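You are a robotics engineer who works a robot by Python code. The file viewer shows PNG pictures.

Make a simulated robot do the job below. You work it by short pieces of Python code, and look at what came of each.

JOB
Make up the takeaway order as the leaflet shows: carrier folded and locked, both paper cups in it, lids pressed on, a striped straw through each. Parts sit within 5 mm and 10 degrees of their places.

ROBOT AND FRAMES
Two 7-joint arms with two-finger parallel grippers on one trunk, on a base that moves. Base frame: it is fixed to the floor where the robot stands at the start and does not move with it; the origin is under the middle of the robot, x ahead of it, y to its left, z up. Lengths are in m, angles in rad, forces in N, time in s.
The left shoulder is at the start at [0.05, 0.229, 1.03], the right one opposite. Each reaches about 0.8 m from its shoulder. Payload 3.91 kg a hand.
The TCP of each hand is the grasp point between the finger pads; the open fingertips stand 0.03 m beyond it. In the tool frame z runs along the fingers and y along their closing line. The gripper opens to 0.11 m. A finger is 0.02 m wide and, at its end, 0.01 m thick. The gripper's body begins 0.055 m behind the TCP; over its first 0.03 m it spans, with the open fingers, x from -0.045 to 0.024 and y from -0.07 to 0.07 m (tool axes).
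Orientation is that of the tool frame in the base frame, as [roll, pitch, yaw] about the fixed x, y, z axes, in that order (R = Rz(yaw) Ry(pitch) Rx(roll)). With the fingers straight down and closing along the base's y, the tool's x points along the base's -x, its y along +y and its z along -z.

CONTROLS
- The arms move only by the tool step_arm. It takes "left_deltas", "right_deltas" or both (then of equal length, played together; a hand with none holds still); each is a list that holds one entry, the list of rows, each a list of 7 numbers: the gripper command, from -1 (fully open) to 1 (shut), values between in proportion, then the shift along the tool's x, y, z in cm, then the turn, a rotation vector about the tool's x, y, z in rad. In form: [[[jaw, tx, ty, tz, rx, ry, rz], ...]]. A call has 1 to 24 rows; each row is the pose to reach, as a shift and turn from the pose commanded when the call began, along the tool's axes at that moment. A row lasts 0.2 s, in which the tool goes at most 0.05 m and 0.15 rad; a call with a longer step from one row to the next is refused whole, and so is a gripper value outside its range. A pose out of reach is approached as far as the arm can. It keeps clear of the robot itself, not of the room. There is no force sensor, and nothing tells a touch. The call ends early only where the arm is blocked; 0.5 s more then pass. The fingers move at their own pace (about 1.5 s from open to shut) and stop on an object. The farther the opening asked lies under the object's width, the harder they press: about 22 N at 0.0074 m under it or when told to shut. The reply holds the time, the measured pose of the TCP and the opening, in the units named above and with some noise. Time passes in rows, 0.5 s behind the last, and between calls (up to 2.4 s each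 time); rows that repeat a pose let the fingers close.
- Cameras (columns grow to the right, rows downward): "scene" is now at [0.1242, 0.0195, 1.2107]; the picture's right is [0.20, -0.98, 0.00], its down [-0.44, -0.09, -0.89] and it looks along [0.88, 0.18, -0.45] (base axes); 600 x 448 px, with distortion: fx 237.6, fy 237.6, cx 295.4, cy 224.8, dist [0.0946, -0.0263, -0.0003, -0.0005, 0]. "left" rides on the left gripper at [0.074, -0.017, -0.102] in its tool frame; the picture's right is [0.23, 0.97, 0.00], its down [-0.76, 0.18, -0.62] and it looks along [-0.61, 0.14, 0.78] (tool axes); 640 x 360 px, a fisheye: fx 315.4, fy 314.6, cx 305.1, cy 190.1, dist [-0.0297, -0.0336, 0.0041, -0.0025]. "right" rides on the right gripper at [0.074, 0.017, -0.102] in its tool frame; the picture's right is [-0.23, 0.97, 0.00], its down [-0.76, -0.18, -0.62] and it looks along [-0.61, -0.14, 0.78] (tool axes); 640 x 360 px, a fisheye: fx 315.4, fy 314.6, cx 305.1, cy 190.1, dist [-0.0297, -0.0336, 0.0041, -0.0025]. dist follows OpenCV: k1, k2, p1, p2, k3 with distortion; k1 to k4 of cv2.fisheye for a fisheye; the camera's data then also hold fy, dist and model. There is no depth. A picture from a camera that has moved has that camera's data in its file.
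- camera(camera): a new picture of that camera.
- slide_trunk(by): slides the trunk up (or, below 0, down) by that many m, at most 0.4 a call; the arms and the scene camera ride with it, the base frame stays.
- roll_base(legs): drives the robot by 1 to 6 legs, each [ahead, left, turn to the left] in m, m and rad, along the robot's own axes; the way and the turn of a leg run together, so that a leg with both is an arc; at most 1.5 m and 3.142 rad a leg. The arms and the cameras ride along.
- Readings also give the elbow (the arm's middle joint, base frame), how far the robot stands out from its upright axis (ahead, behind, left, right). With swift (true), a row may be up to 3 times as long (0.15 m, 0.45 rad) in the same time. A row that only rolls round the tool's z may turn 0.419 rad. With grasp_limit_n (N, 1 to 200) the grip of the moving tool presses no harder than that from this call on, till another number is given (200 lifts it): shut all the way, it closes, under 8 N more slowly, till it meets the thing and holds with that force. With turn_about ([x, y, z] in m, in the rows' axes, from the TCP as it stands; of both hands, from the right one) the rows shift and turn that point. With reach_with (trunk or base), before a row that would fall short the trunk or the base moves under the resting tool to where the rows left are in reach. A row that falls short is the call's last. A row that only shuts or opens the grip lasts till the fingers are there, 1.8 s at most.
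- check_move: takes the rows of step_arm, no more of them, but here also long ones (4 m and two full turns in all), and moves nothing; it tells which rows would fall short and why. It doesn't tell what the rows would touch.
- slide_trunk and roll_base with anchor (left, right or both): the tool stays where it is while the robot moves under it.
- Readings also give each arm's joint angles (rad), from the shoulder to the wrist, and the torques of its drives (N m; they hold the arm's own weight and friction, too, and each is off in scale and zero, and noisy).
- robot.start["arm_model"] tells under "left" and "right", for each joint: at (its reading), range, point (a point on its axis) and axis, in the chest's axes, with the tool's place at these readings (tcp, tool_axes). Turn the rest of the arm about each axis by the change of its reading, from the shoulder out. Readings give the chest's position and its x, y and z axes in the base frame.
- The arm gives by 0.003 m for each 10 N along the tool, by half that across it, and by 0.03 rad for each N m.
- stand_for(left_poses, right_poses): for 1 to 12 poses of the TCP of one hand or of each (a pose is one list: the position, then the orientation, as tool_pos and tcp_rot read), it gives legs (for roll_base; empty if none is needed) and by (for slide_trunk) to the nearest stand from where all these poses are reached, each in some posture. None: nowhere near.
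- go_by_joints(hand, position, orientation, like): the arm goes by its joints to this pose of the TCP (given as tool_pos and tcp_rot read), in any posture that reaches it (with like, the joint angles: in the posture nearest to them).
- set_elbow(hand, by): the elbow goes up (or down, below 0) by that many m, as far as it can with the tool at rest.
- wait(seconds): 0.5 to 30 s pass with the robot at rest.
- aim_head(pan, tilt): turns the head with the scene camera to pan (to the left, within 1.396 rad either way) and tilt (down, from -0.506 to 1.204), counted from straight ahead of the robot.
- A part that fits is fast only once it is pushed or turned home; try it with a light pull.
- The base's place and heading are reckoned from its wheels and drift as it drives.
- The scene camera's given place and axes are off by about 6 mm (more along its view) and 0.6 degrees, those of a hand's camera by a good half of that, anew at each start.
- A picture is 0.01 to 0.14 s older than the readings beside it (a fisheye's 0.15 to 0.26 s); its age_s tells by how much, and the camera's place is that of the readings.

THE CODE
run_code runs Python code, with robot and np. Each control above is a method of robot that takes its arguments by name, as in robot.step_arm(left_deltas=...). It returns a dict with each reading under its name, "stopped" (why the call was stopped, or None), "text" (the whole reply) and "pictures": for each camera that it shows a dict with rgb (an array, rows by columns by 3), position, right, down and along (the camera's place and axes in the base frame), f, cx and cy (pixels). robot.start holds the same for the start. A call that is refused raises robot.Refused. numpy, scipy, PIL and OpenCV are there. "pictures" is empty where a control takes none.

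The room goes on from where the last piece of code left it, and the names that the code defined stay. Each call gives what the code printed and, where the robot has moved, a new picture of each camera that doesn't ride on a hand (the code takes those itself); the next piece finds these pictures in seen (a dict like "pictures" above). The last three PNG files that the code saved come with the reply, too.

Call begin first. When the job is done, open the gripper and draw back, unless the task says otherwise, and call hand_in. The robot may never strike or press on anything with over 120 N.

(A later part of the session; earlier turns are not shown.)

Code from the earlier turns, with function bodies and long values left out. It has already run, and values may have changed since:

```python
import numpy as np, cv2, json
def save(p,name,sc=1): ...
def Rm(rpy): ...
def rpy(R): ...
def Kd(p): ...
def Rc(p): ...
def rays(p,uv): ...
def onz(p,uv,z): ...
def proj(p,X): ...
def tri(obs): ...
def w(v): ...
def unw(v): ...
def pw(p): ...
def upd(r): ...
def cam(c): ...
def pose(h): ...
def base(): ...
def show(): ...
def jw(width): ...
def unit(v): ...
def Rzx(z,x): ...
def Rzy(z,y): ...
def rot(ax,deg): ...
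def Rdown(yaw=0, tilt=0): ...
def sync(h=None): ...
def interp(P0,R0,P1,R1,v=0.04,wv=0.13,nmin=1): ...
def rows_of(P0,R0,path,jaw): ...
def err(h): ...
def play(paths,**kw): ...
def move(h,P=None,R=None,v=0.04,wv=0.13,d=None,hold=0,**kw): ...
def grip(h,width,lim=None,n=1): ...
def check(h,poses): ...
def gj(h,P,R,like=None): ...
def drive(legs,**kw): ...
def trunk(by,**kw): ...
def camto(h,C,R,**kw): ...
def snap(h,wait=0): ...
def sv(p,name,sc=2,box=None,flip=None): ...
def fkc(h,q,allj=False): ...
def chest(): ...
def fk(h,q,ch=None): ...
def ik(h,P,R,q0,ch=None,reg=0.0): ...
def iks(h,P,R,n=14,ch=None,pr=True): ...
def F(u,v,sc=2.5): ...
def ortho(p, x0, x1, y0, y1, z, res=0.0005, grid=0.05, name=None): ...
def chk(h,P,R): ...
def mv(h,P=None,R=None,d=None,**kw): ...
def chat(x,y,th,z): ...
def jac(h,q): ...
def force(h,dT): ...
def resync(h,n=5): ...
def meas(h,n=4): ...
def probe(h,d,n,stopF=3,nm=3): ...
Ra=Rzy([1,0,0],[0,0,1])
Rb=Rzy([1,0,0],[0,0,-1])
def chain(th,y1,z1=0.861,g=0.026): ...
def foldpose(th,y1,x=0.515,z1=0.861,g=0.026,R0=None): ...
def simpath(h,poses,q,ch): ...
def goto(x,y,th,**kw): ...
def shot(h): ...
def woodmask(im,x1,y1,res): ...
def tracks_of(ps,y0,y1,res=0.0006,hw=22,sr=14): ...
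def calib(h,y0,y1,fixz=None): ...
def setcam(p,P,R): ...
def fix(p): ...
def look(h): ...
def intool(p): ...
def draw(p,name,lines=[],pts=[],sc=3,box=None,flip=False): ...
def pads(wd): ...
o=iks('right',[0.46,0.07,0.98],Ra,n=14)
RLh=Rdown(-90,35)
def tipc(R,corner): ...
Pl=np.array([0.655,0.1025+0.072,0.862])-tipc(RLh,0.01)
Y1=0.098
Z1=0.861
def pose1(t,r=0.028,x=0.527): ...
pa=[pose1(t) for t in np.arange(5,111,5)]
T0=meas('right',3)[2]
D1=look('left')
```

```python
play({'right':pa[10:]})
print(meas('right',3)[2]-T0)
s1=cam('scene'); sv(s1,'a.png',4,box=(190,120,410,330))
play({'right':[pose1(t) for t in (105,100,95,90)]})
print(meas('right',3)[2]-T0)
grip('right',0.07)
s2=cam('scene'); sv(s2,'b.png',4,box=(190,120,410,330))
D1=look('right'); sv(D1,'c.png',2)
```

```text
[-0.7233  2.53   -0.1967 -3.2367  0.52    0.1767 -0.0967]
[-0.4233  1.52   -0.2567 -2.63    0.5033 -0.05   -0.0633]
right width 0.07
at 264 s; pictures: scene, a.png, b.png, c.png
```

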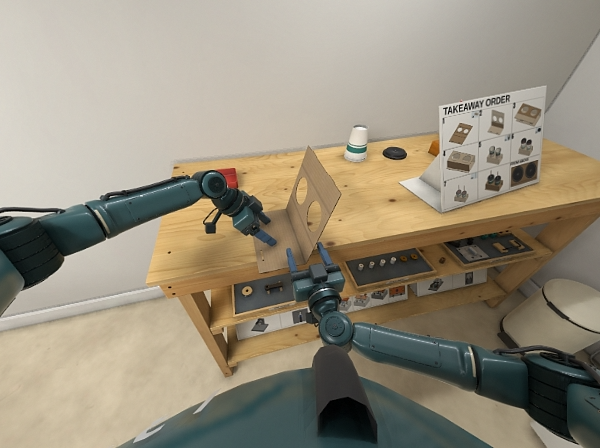

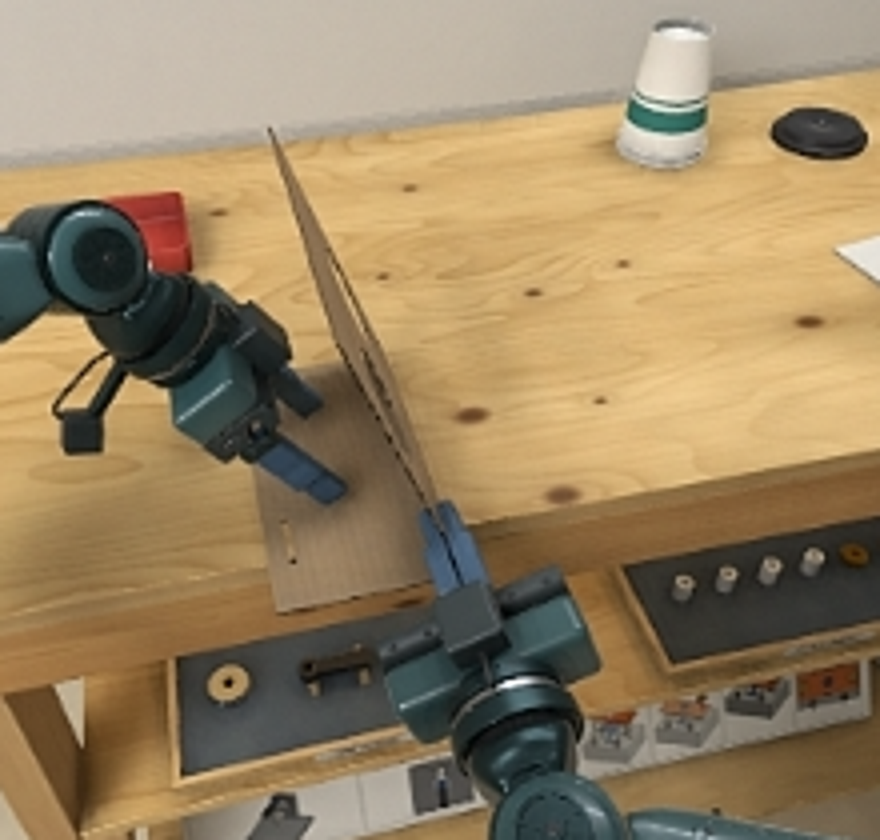

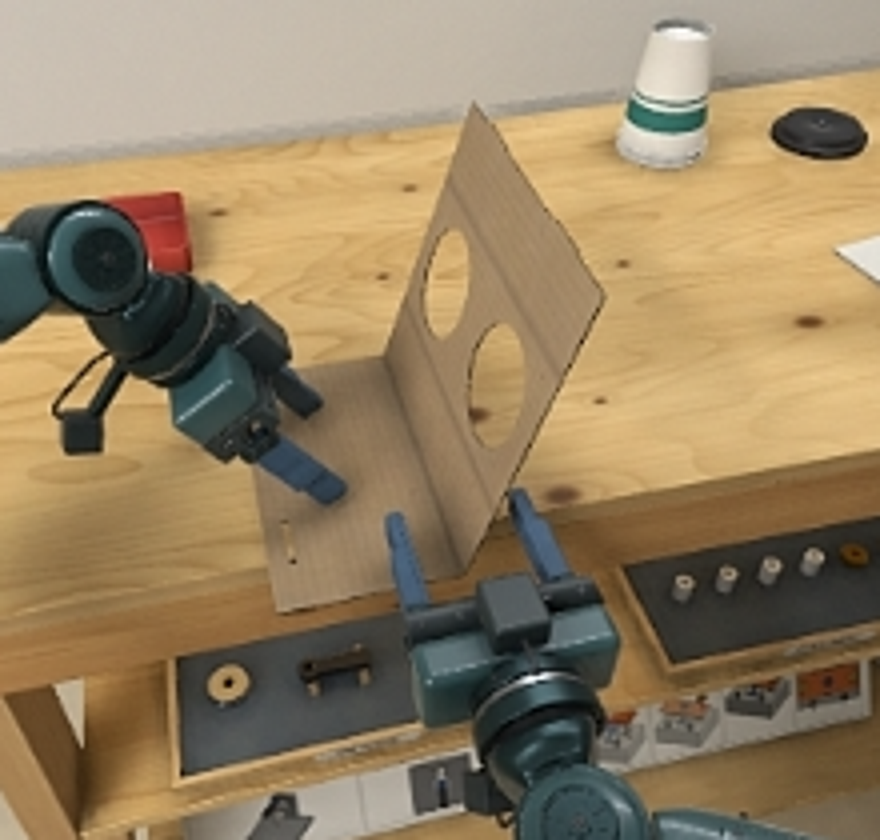

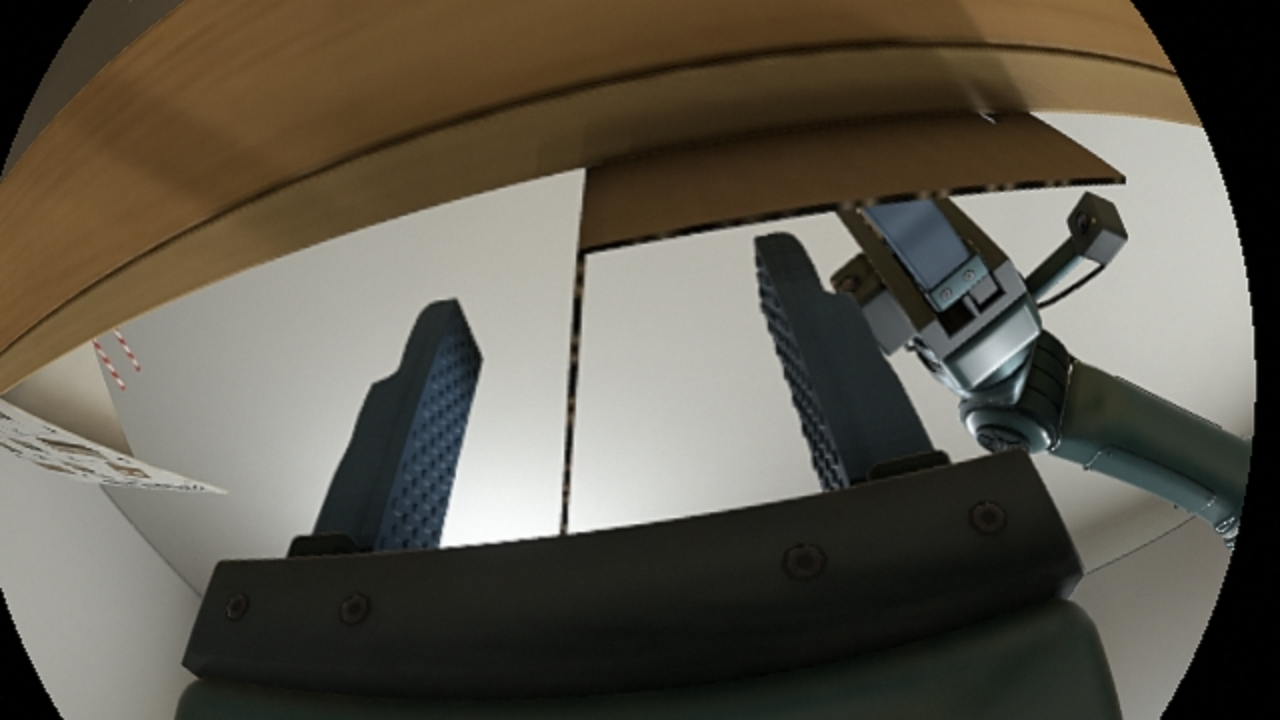

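```python
def onx(p,uv,x):
    v=rays(p,uv); o=np.array(p['position']); return o+v*((x-o[0])/v[:,0])[:,None]
e=onx(D1,[(581/2,254/2),(565/2,533/2),(1125/2,181/2)],0.527); print(e, np.degrees(np.arctan2(e[1,2]-e[0,2],e[0,1]-e[1,1])))
move('right',*pose1(72),wv=0.08)
grip('right',0.0)
RLh=Rdown(-90,45)
move('left',d=[0,0,0.015])
Pl=np.array([0.655,0.1025+0.108,0.862])-tipc(RLh,0.01); print(Pl)
mv('left',Pl+[0,0,0.012],RLh)
mv('left',Pl+[0,0,0.002],RLh,v=0.015)
probe('left',[0,0,-0.001],10,stopF=7,nm=2)
show()
D2=look('left'); sv(D2,'b.png',2,flip=True)
```

```text
[[0.527  0.0986 0.861 ]
 [0.527  0.075  0.9353]
 [0.527  0.2165 0.8605]] 72.36153480541253
right width 0.0014
[0.655  0.2246 0.8903]
0 cmd [0.655  0.2246 0.8913] meas [0.6543 0.2244 0.8915] fk [0.6553 0.2248 0.8927] F [-0.4  0.8  0.7]
1 cmd [0.655  0.2246 0.8903] meas [0.6546 0.2262 0.8912] fk [0.6558 0.2253 0.8921] F [-0.3  0.7  0.4]
2 cmd [0.655  0.2246 0.8893] meas [0.6542 0.2248 0.8901] fk [0.6557 0.2249 0.8911] F [0.  1.8 2.4]
3 cmd [0.655  0.2246 0.8883] meas [0.6544 0.2245 0.8899] fk [0.6552 0.2251 0.8906] F [-1.8  1.6  4.6]
4 cmd [0.655  0.2246 0.8873] meas [0.6544 0.2245 0.8898] fk [0.6555 0.225  0.8901] F [-2.7  2.1  6.5]
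5 cmd [0.655  0.2246 0.8863] meas [0.6545 0.2245 0.8898] fk [0.6555 0.2251 0.8902] F [-2.9  2.3  8.1]
left [0.6545 0.2245 0.8898] z [-0.0047 -0.7089 -0.7053] y [ 1.     -0.0062 -0.0004] w 0.0801 elb [0.447  0.5705 1.0783] q [ 1.06  0.8  -1.28  1.33  1.9  -0.87 -1.  ]
right [0.5278 0.0893 0.889 ] z [ 1.     -0.0001  0.0009] y [-0.0001  0.9509  0.3096] w 0.0012 elb [ 0.1581 -0.1447  0.9514] q [ 0.63  0.41 -1.46  1.69  2.14  0.96 -1.05]
base [ 0.0631  0.2473 -0.347 ] chest [0.0612 0.2475 1.1868] t 277.4 out [0.622, 0.295, 0.504, 0.393]
at 278 s; pictures: scene, b.png
```

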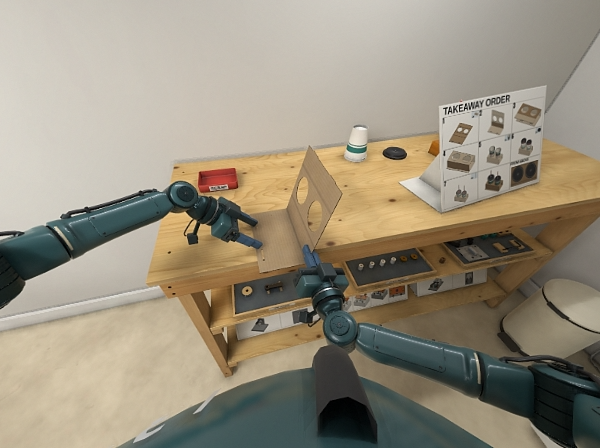

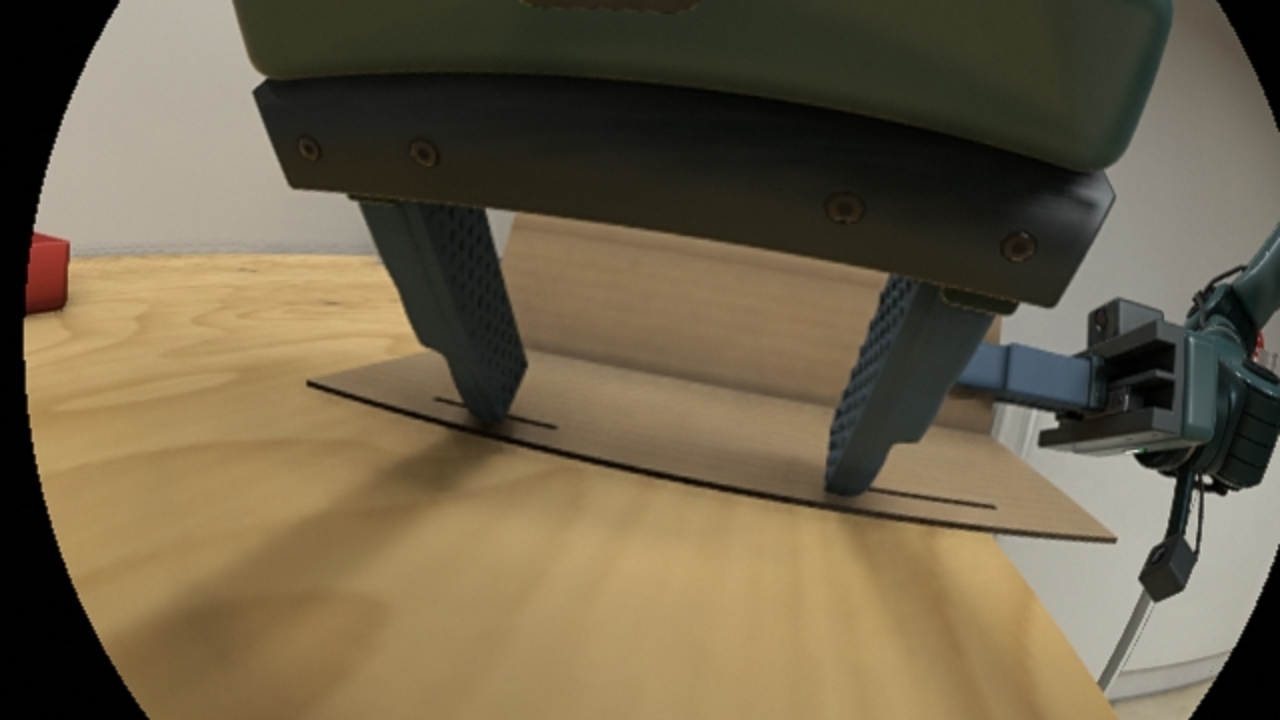

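```python
pa=[pose1(t) for t in list(np.arange(78,127,6))]
print(check('right',pa))
play({'right':pa})
s1=cam('scene'); sv(s1,'a.png',4,box=(150,120,370,330))
play({'right':[pose1(t) for t in np.arange(120,85,-6)]})
grip('right',0.06)
D1=look('right'); sv(D1,'c.png',2)
show()
```

```text
every row is in reach
right width 0.0595
left [0.6561 0.224  0.8901] z [-0.0044 -0.7103 -0.7038] y [ 1.     -0.0065  0.0003] w 0.08 elb [0.447  0.5705 1.0783] q [ 1.06  0.79 -1.28  1.33  1.9  -0.87 -1.01]
right [0.5266 0.0975 0.8895] z [ 1.    -0.     0.002] y [-0.      1.      0.0032] w 0.0595 elb [ 0.1717 -0.1424  0.9594] q [ 0.68  0.39 -1.52  1.69  2.17  1.02 -1.35]
base [ 0.0631  0.2473 -0.347 ] chest [0.0613 0.2474 1.1867] t 283.3 out [0.622, 0.295, 0.504, 0.385]
at 283 s; pictures: scene, a.png, c.png
```

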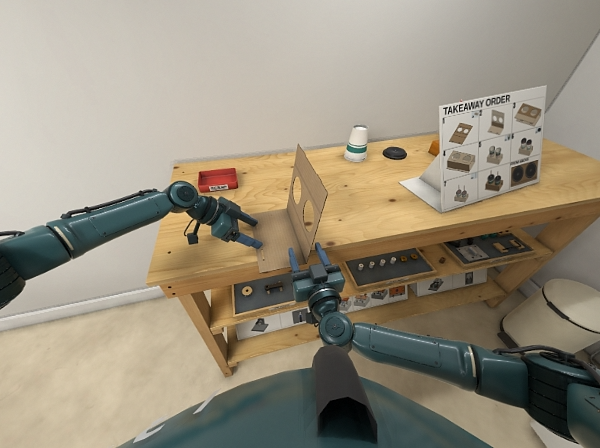

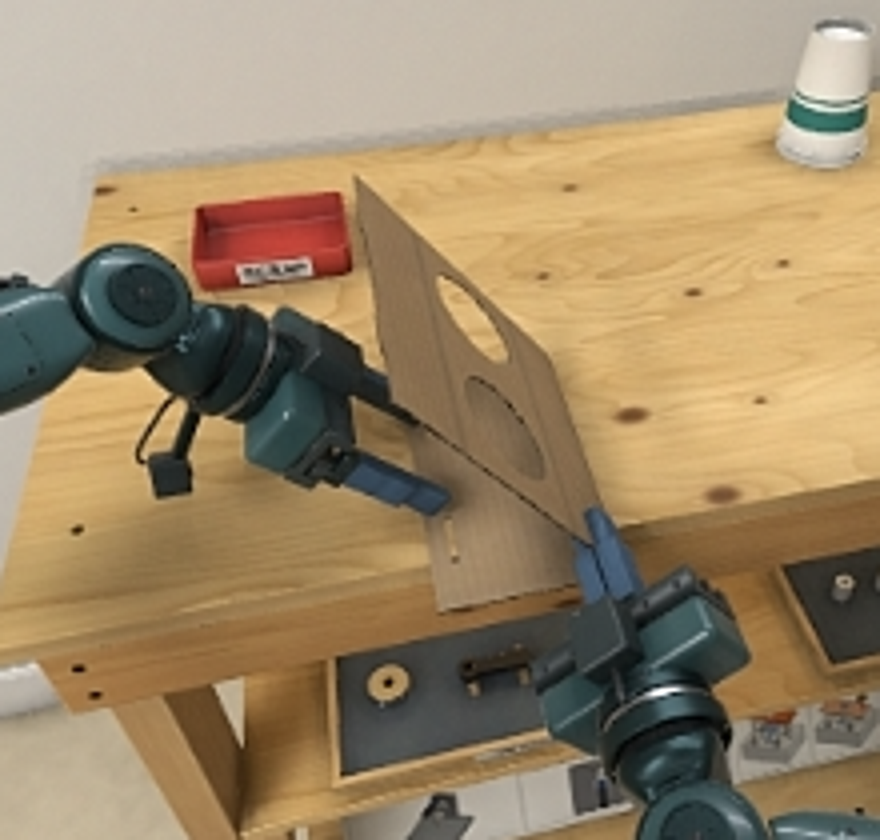

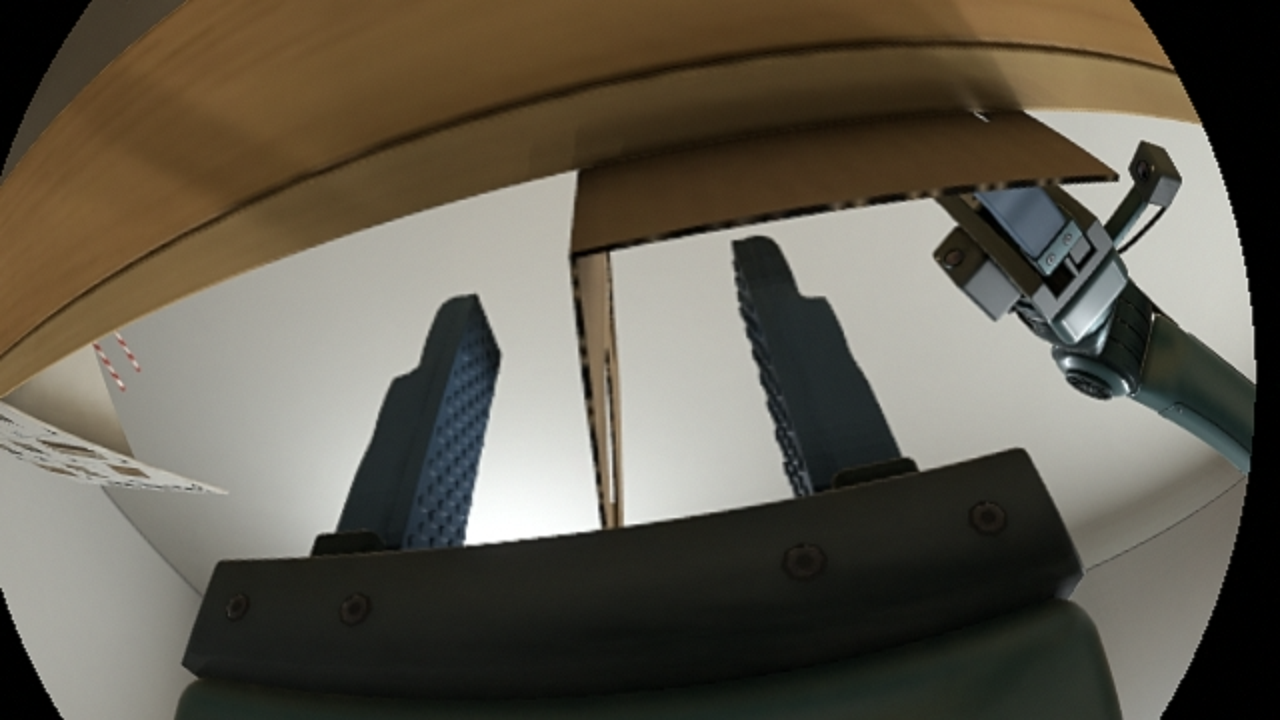

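```python
e=onx(D1,[(573/2,257/2),(604/2,528/2),(1117/2,178/2)],0.527); t1=np.degrees(np.arctan2(e[1,2]-e[0,2],e[0,1]-e[1,1])); print(e,t1)
A_,B_,C_=0.0565,0.1027,0.0553
Y1=0.0975
def pose2(t1,t2,r=0.08,x=0.527):
    p=chain((t1,t2,0),Y1,Z1); a=np.radians(t1+t2); G=p[1]+r*np.array([-np.cos(a),np.sin(a)])
    return np.array([x,G[0],G[1]]),rot([1,0,0],-(t1+t2))@Rb
move('right',d=[-0.06,0,0],v=0.02)
P,R=pose2(t1,0,x=0.467)
mv('right',P,rot([1,0,0],0)@Ra)
mv('right',P,R)
show()
D1=look('right')
draw(D1,'a.png',[[[0.527,*p] for p in [(Y1+0.118,Z1)]+chain((t1,0,0),Y1,Z1)[:4]]],sc=2)
```

```text
[[0.527  0.0972 0.8614]
 [0.527  0.0847 0.9364]
 [0.527  0.2147 0.8604]] 80.5478840841727
left [0.6561 0.224  0.89  ] z [-0.0015 -0.7125 -0.7017] y [ 1.     -0.0039  0.0018] w 0.08 elb [0.4497 0.5696 1.0769] q [ 1.06  0.8  -1.28  1.33  1.9  -0.87 -1.  ]
right [0.4673 0.0747 0.9962] z [ 1.      0.0018 -0.0028] y [ 0.0013 -0.9865 -0.164 ] w 0.0595 elb [ 0.0291 -0.0438  0.8807] q [ 0.01  0.23 -0.7   2.18  2.51  0.64  0.88]
base [ 0.0631  0.2473 -0.347 ] chest [0.0614 0.2472 1.186 ] t 290.7 out [0.623, 0.295, 0.504, 0.353]
at 291 s; pictures: scene, a.png
```

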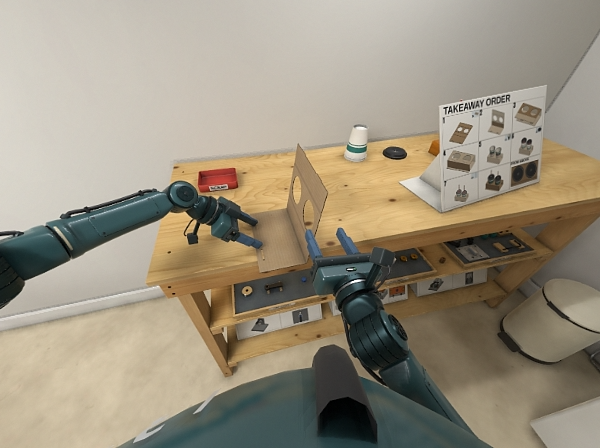

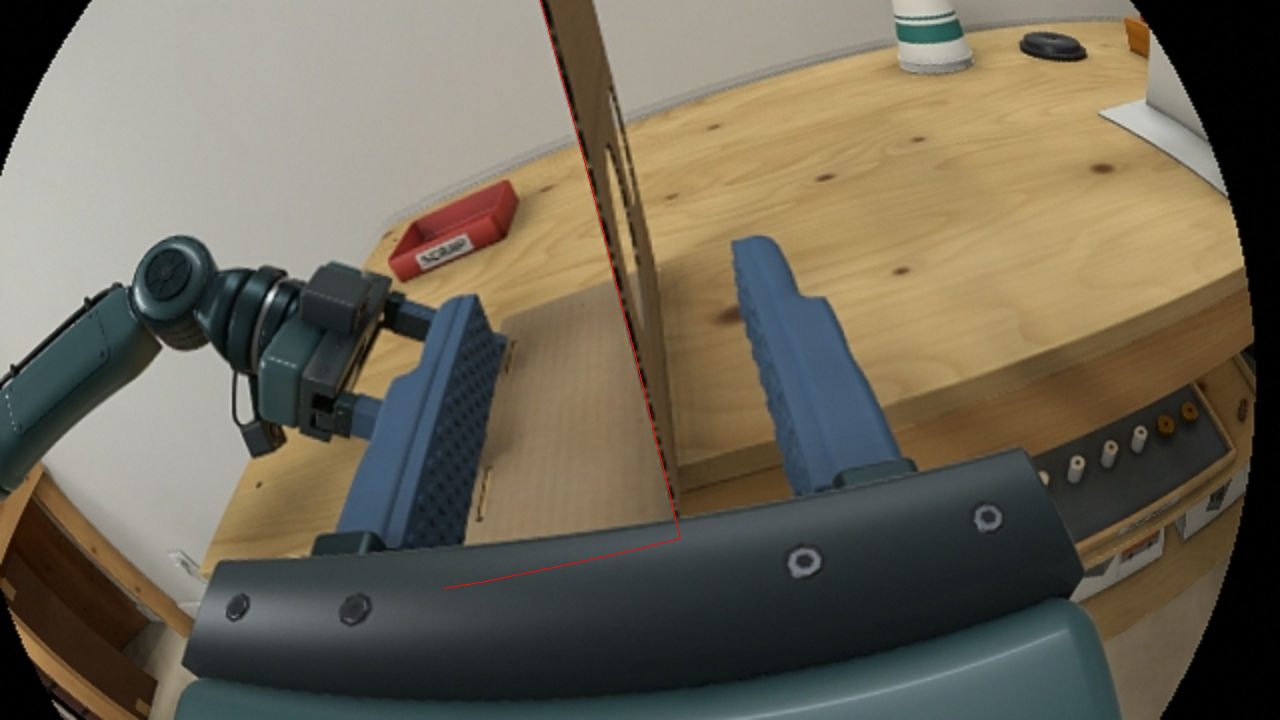

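```python
def thpath(ths,fn,step=6):
    out=[]
    for a,b in zip(ths[:-1],ths[1:]):
        a=np.array(a,float);b=np.array(b,float); n=int(np.ceil(max(np.abs(b-a).max(),abs((b-a).sum()))/step))
        out+=[fn(a+(b-a)*i/n) for i in range(1,n+1)]
    return out
mv('right',*pose2(t1,0),v=0.02)
grip('right',0.0)
pa=thpath([(t1,0),(68,30),(50,70)],lambda t:pose2(*t))
pb=thpath([(50,70),(45,90),(44,120)],lambda t:pose2(*t))
print(len(pa),len(pb),check('right',(pa+pb)[::2]))
play({'right':pa})
s1=cam('scene'); sv(s1,'a.png',4,box=(150,120,370,330))
D1=look('right')
draw(D1,'b.png',[[[0.527,*p] for p in [(Y1+0.118,Z1)]+chain((50,70,0),Y1,Z1)[:4]]],sc=2); show()
```

```text
right width 0.0019
12 9 every row is in reach
left [0.656  0.2239 0.89  ] z [-0.0001 -0.7125 -0.7017] y [ 1.     -0.0019  0.0018] w 0.08 elb [0.4497 0.5696 1.0769] q [ 1.06  0.8  -1.28  1.34  1.9  -0.87 -1.  ]
right [0.5282 0.1015 0.9732] z [ 1.     -0.0049 -0.0011] y [-0.0037 -0.8659  0.5002] w 0.0019 elb [ 0.1027 -0.0667  0.8943] q [ 0.28  0.22 -0.9   1.92  2.34  0.72  0.54]
base [ 0.0631  0.2473 -0.347 ] chest [0.0614 0.2474 1.186 ] t 297.4 out [0.623, 0.295, 0.505, 0.345]
at 297 s; pictures: scene, a.png, b.png
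```

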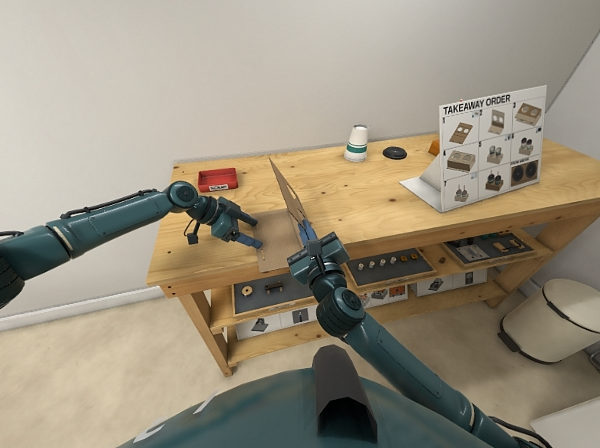

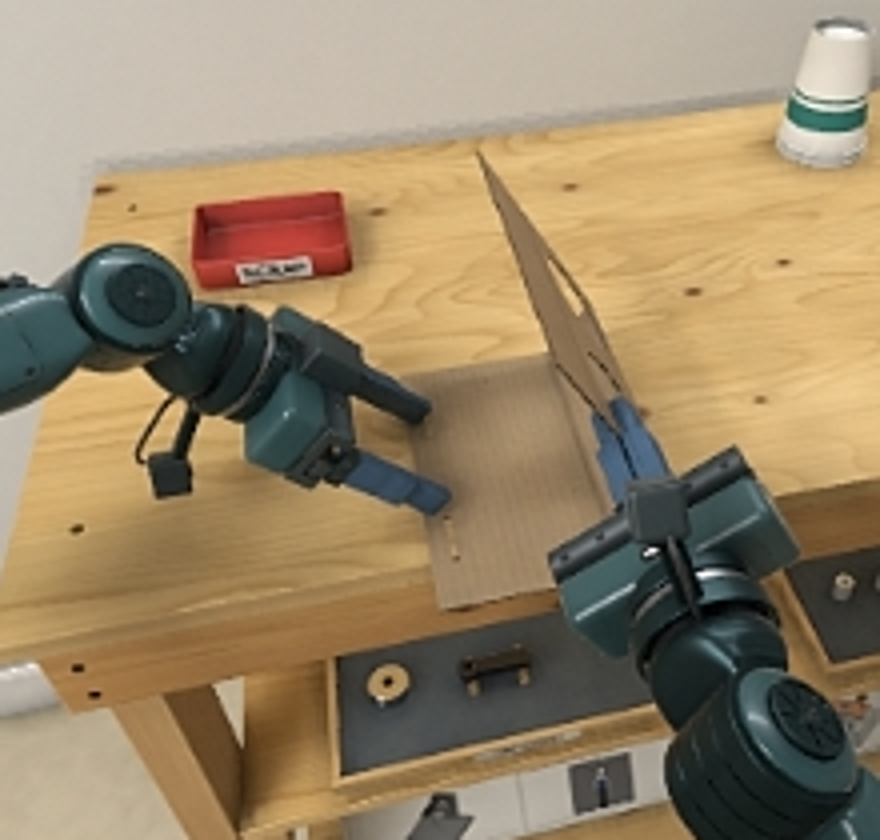

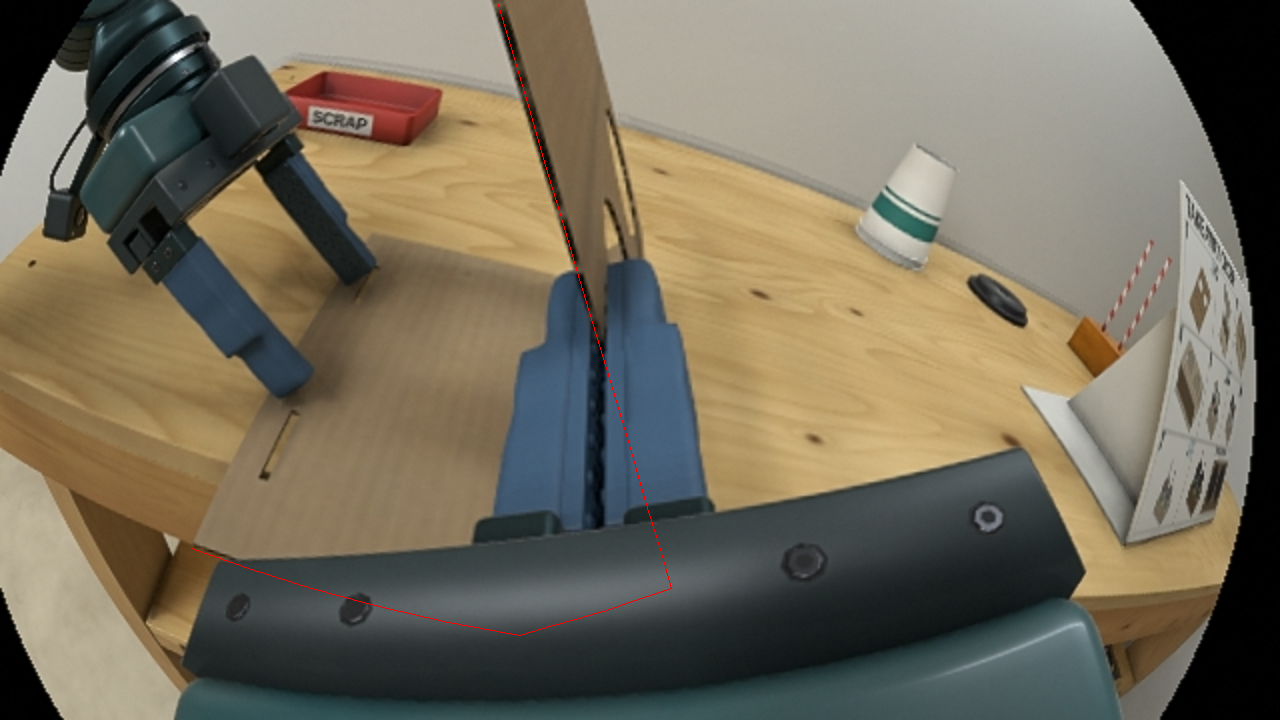

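```python
play({'right':pb})
D1=look('right')
draw(D1,'a.png',[[[0.527,*p] for p in [(Y1+0.118,Z1)]+chain((44,120,0),Y1,Z1)[:4]]],sc=2)
pc=thpath([(44,120),(45,90),(50,75),(68,74)],lambda t:pose2(*t))
play({'right':pc})
grip('right',0.05)
move('right',d=[-0.06,0,0],v=0.02)
D1=look('right')
draw(D1,'b.png',[[[0.527,*p] for p in [(Y1+0.118,Z1)]+chain((68,74,0),Y1,Z1)[:4]]],sc=2); show()
s1=cam('scene'); sv(s1,'c.png',4,box=(150,120,370,330))
```

```text
right width 0.0497
left [0.6561 0.224  0.89  ] z [-0.0001 -0.7125 -0.7017] y [ 1.     -0.0019  0.0018] w 0.08 elb [0.4506 0.5714 1.0764] q [ 1.06  0.8  -1.28  1.33  1.9  -0.87 -1.  ]
right [0.4661 0.1387 0.9623] z [ 1.     -0.0031 -0.0009] y [-0.0011 -0.6163  0.7875] w 0.0497 elb [ 0.0788 -0.0758  0.8914] q [ 0.22  0.28 -1.1   2.03  2.16  0.89  0.28]
base [ 0.0631  0.2473 -0.347 ] chest [0.0614 0.2472 1.1866] t 305.4 out [0.623, 0.295, 0.504, 0.359]
at 305 s; pictures: scene, a.png, b.png, c.png
```

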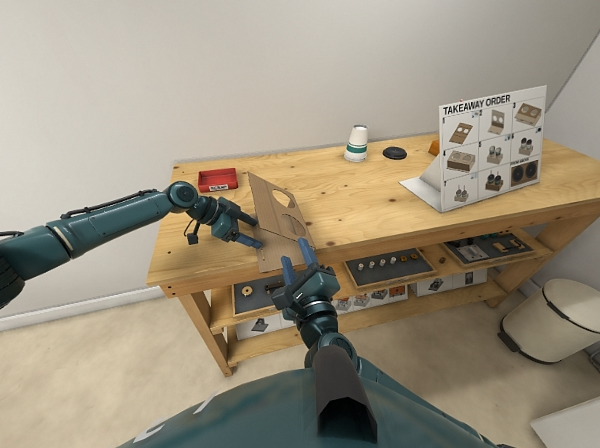

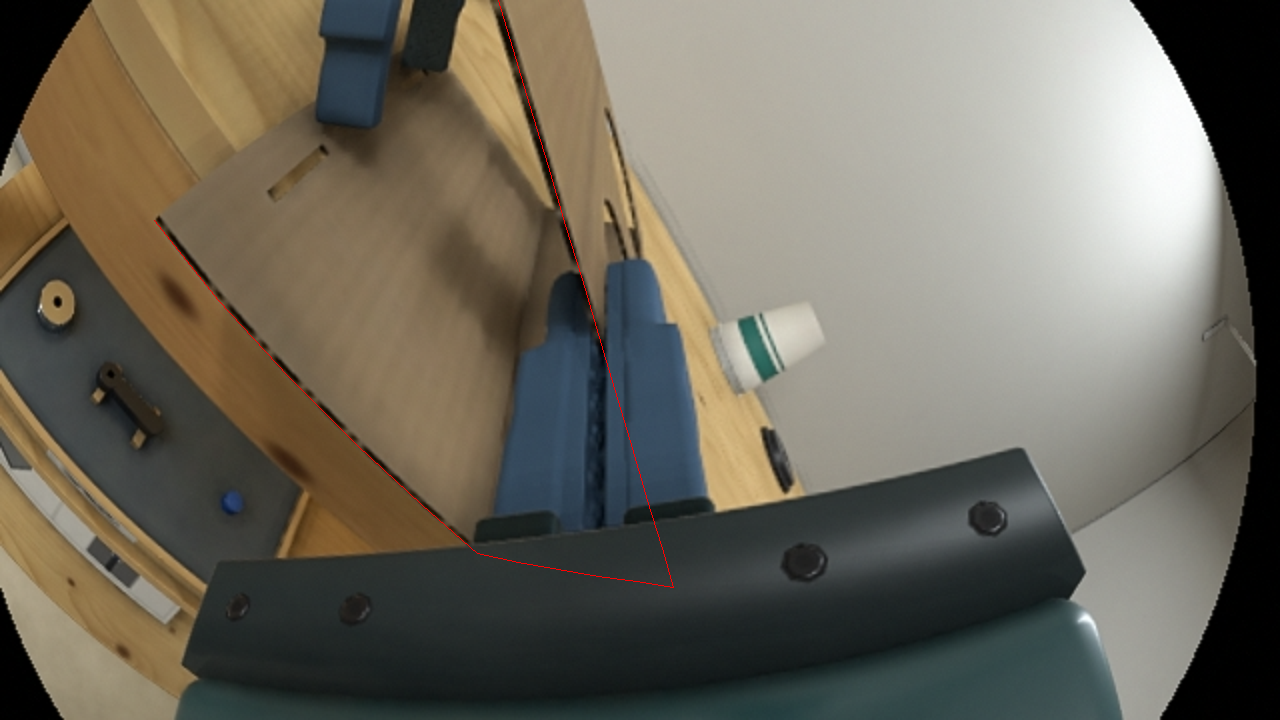

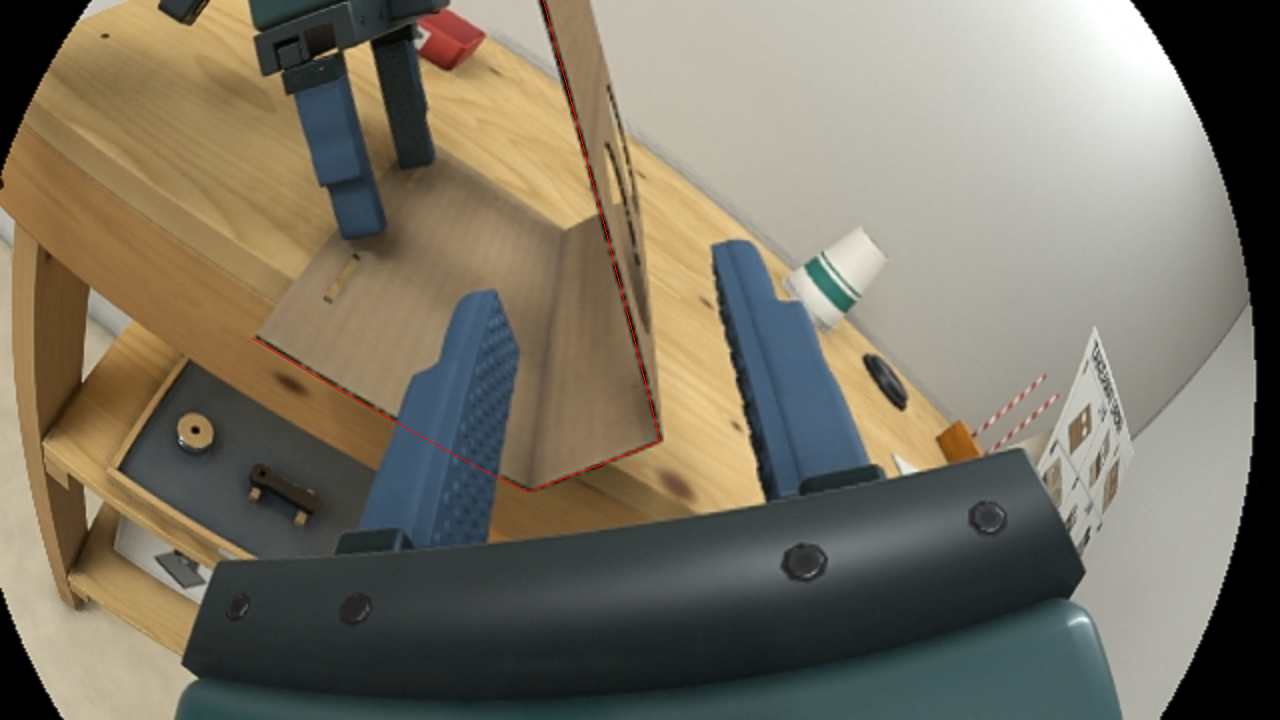

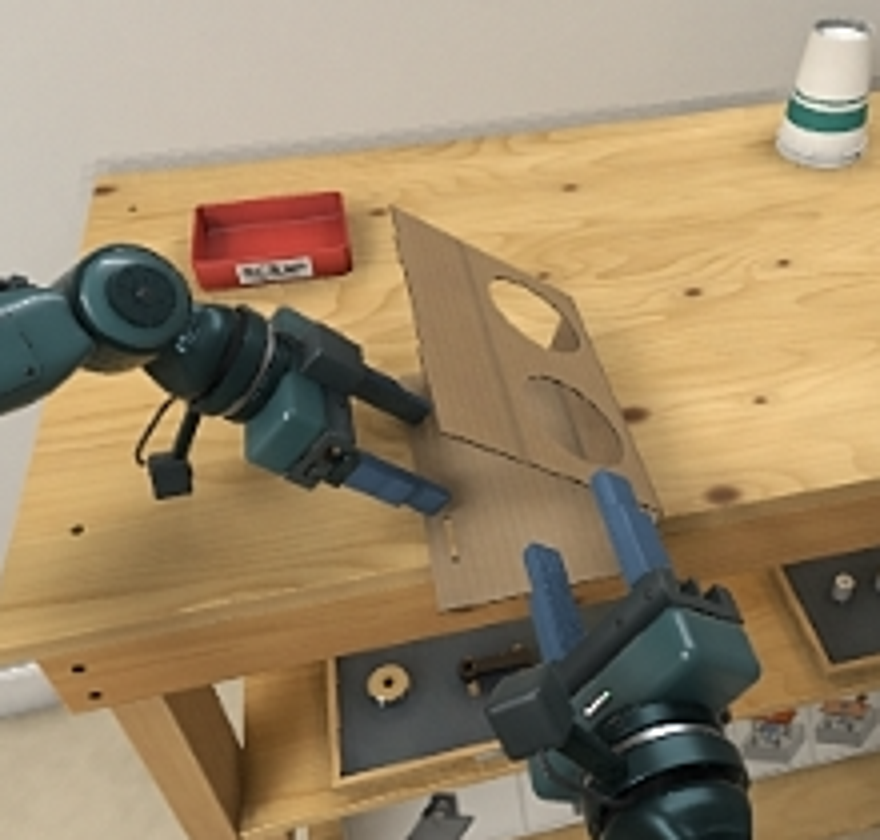

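```python
def pose3(t,g=0.028,x=0.527):
    G=chain(t,Y1,Z1,g)[4]
    return np.array([x,G[0],G[1]]),rot([1,0,0],-sum(t))@Rb
def prof(t,x=0.527): return [[x,*p] for p in [(Y1+0.118,Z1)]+chain(t,Y1,Z1)[:4]]
mv('right',*pose3((68,74,0),x=0.467))
pa=thpath([(68,74,0),(60,70,50),(60,70,125)],pose3)
pb=thpath([(60,70,125),(60,80,100),(58,108,92)],pose3)
print(len(pa),len(pb),check('right',([pose3((68,74,0))]+pa[1::2]+pb[1::2]+[pose3((90,90,90))])))
mv('right',*pose3((68,74,0)),v=0.02)
grip('right',0.0)
play({'right':pa})
D1=look('right')
draw(D1,'b.png',[prof((60,70,125))],sc=2); show()
s1=cam('scene'); sv(s1,'c.png',4,box=(150,120,370,330))
```

```text
22 10 every row is in reach
right width 0.0015
left [0.6559 0.2237 0.8901] z [-0.0001 -0.7125 -0.7017] y [ 1.     -0.0019  0.0018] w 0.08 elb [0.4494 0.5735 1.0775] q [ 1.06  0.8  -1.28  1.34  1.9  -0.87 -1.  ]
right [0.5276 0.1424 0.9623] z [ 1.     -0.0029 -0.0008] y [0.003  0.9644 0.2646] w 0.0014 elb [ 0.2048 -0.1273  0.975 ] q [ 0.8   0.3  -1.53  1.84  2.38  1.18 -1.31]
base [ 0.0631  0.2473 -0.347 ] chest [0.0621 0.247  1.185 ] t 313.7 out [0.622, 0.295, 0.505, 0.353]
at 314 s; pictures: scene, b.png, c.png
```

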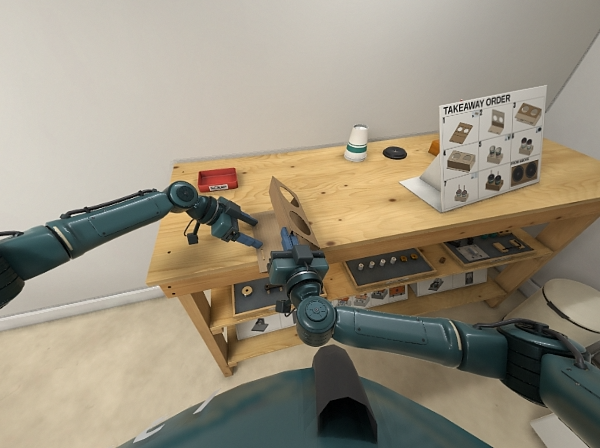

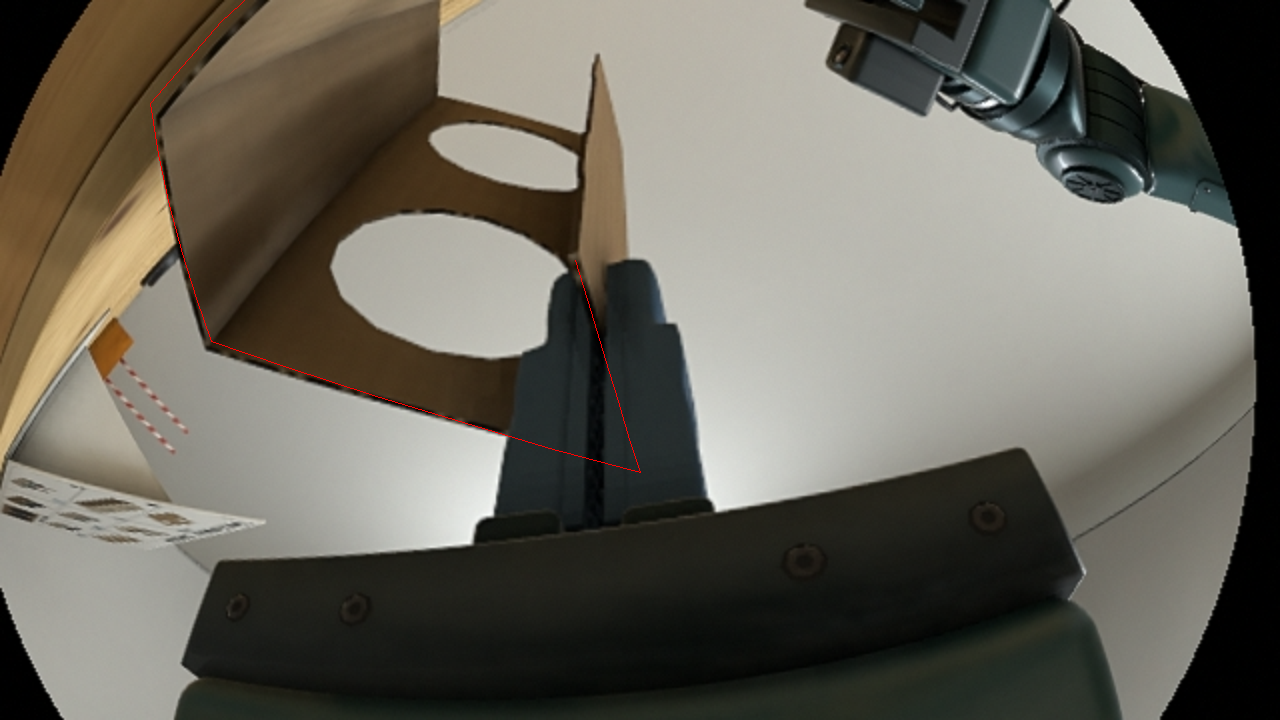

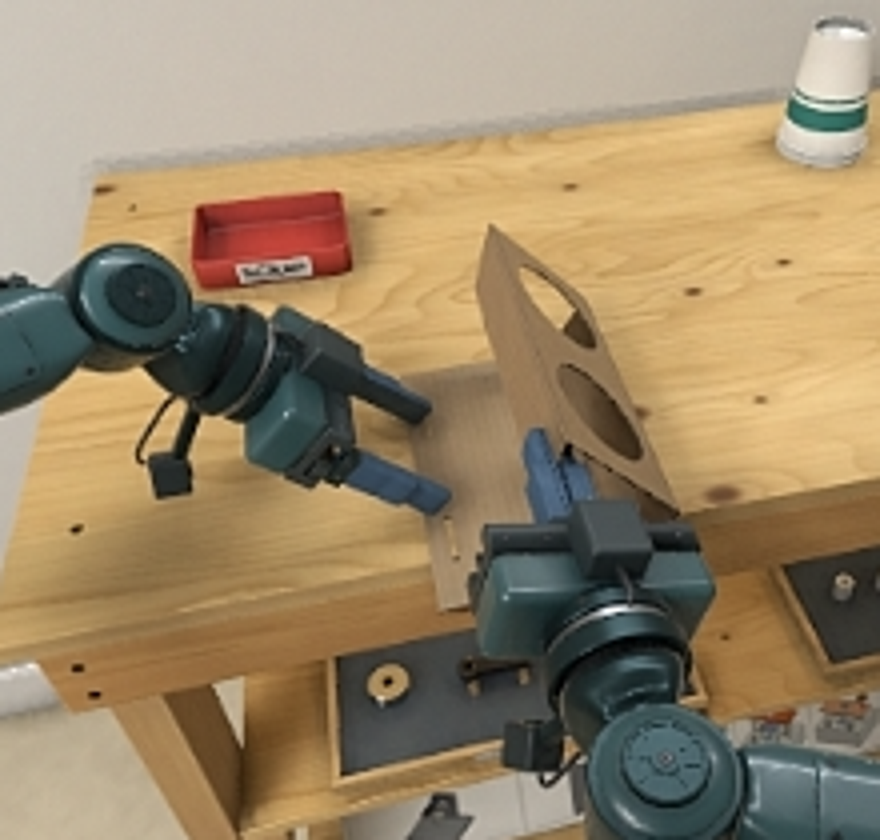

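```python
TS=(66,103,92)
pb=thpath([(60,70,125),(60,85,105),TS],pose3,step=4)
play({'right':pb})
D1=look('right')
draw(D1,'a.png',[prof(TS)],sc=2); show()
D2=look('left'); sv(D2,'b.png',2,flip=True)
s1=cam('scene'); sv(s1,'c.png',4,box=(150,120,370,330))
```

```text
left [0.6559 0.2237 0.89  ] z [-0.0001 -0.7125 -0.7017] y [ 1.     -0.0019  0.0018] w 0.08 elb [0.4499 0.5707 1.0764] q [ 1.06  0.8  -1.28  1.34  1.9  -0.87 -1.  ]
right [0.5283 0.1796 0.9041] z [ 1.     -0.0041  0.0009] y [0.0039 0.9877 0.1562] w 0.0014 elb [ 0.2097 -0.0876  0.9559] q [ 0.74  0.17 -1.62  1.62  2.25  1.18 -1.28]
base [ 0.0631  0.2473 -0.347 ] chest [0.0597 0.2463 1.1852] t 316.7 out [0.622, 0.295, 0.504, 0.314]
at 317 s; pictures: scene, a.png, b.png, c.png
```

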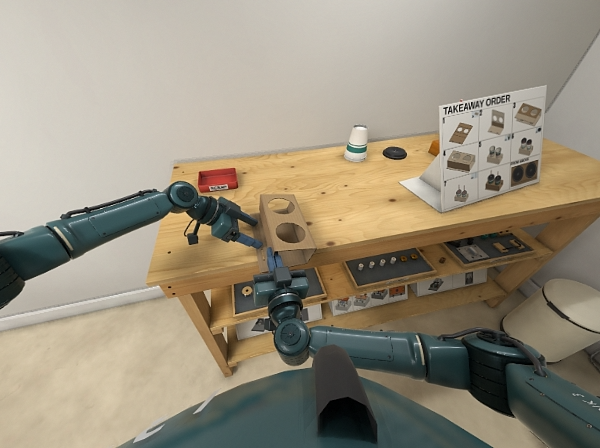

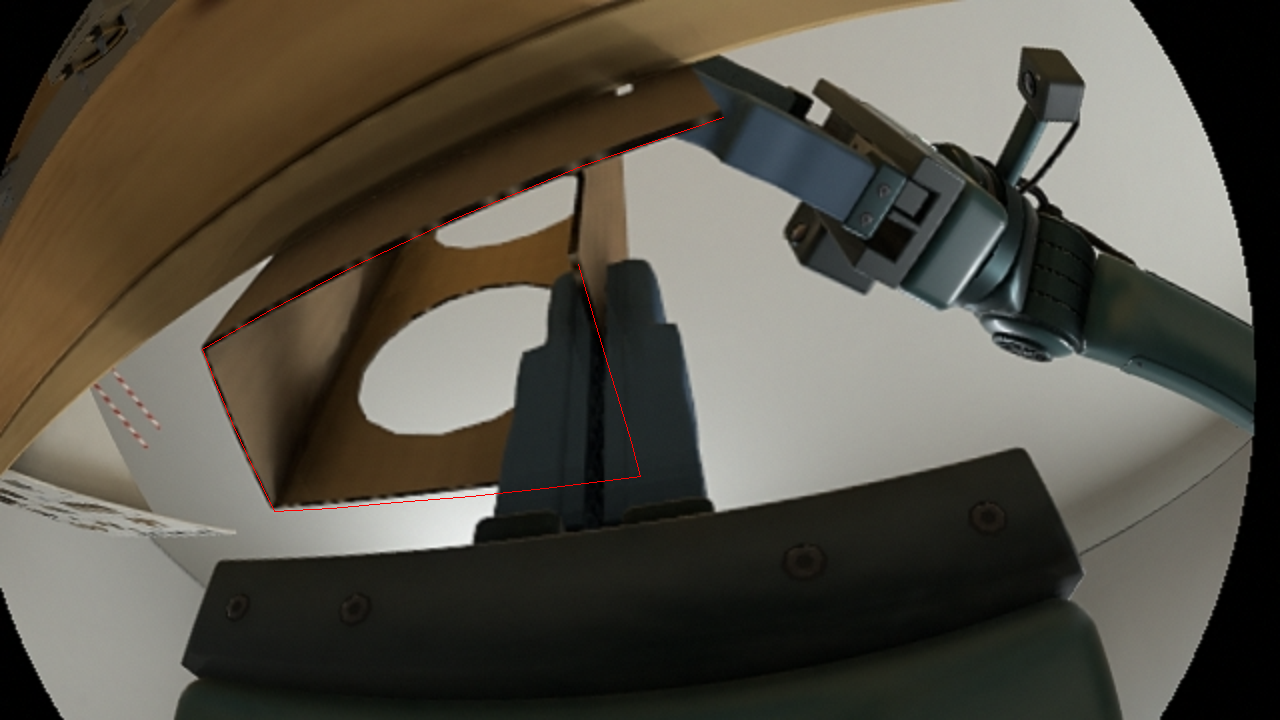

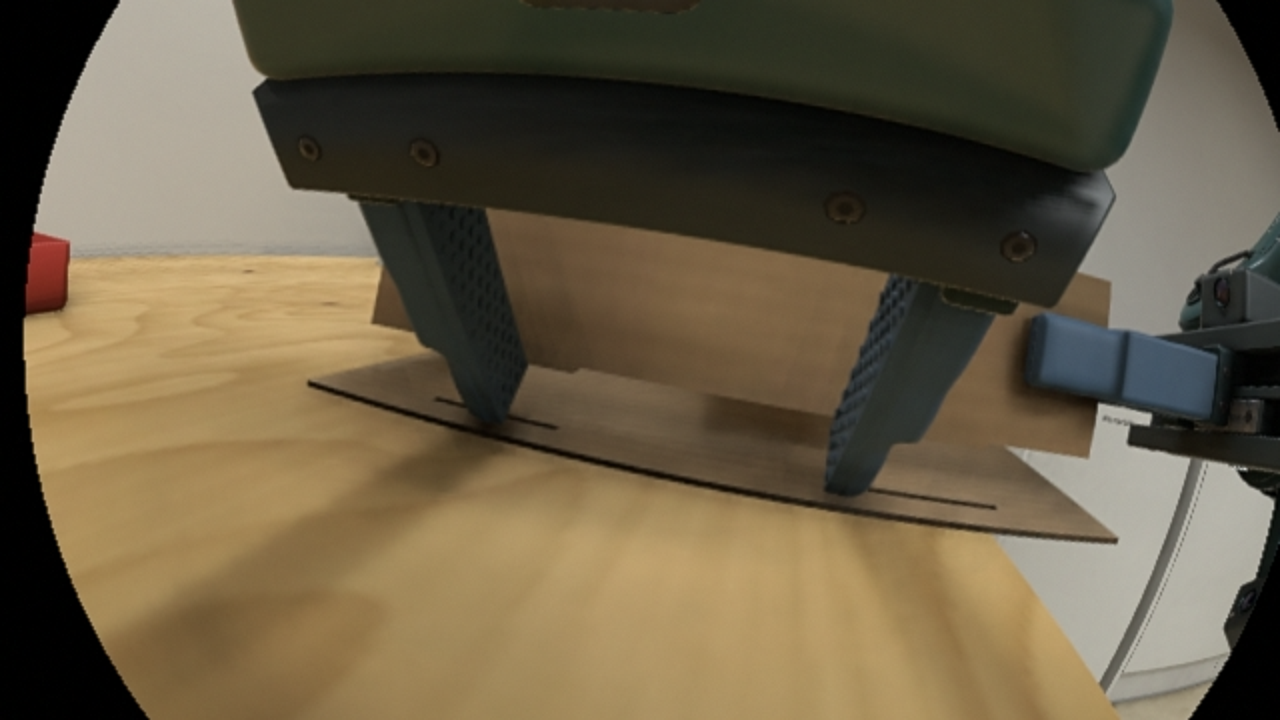

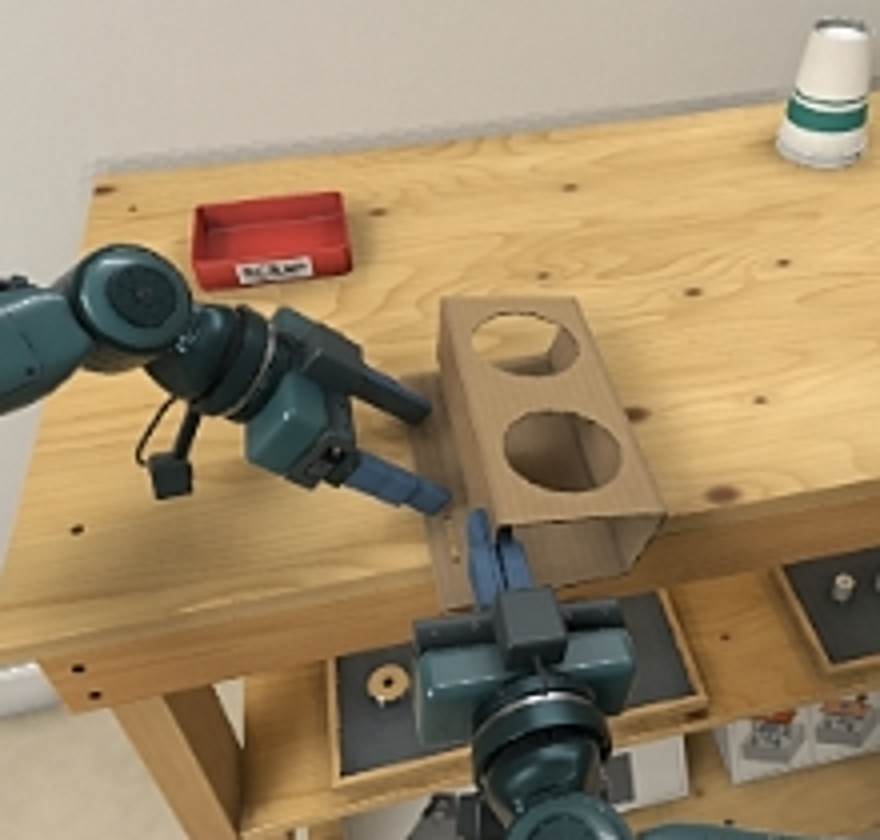

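```python
move('left',d=[0,0,0.006],v=0.002)
move('left',d=[0,0.03,0.02],v=0.01)
grip('left',0.03)
mv('left',[0.645,0.245,0.915],Rdown(-90,0))
D1=look('right')
draw(D1,'a.png',[prof(TS)],sc=2); show()
D2=look('left'); sv(D2,'b.png',2,flip=True)
ortho(D2,0.5,0.78,0.15,0.27,0.862,0.00025,grid=0.02,name='c.png');
```

```text
left width 0.0298
left [0.6436 0.2461 0.9155] z [ 0.0046 -0.001  -1.    ] y [ 1.     -0.0018  0.0046] w 0.0298 elb [0.4894 0.5007 1.1433] q [ 1.41  0.59 -1.57  1.33  1.46 -1.45 -0.48]
right [0.5265 0.1803 0.9032] z [ 1.     -0.001   0.0006] y [0.0009 0.9876 0.1571] w 0.0014 elb [ 0.2106 -0.0867  0.9564] q [ 0.73  0.17 -1.62  1.62  2.25  1.18 -1.28]
base [ 0.0631  0.2473 -0.347 ] chest [0.061  0.247  1.1872] t 322.8 out [0.609, 0.295, 0.447, 0.314]
at 323 s; pictures: scene, a.png, b.png, c.png
```

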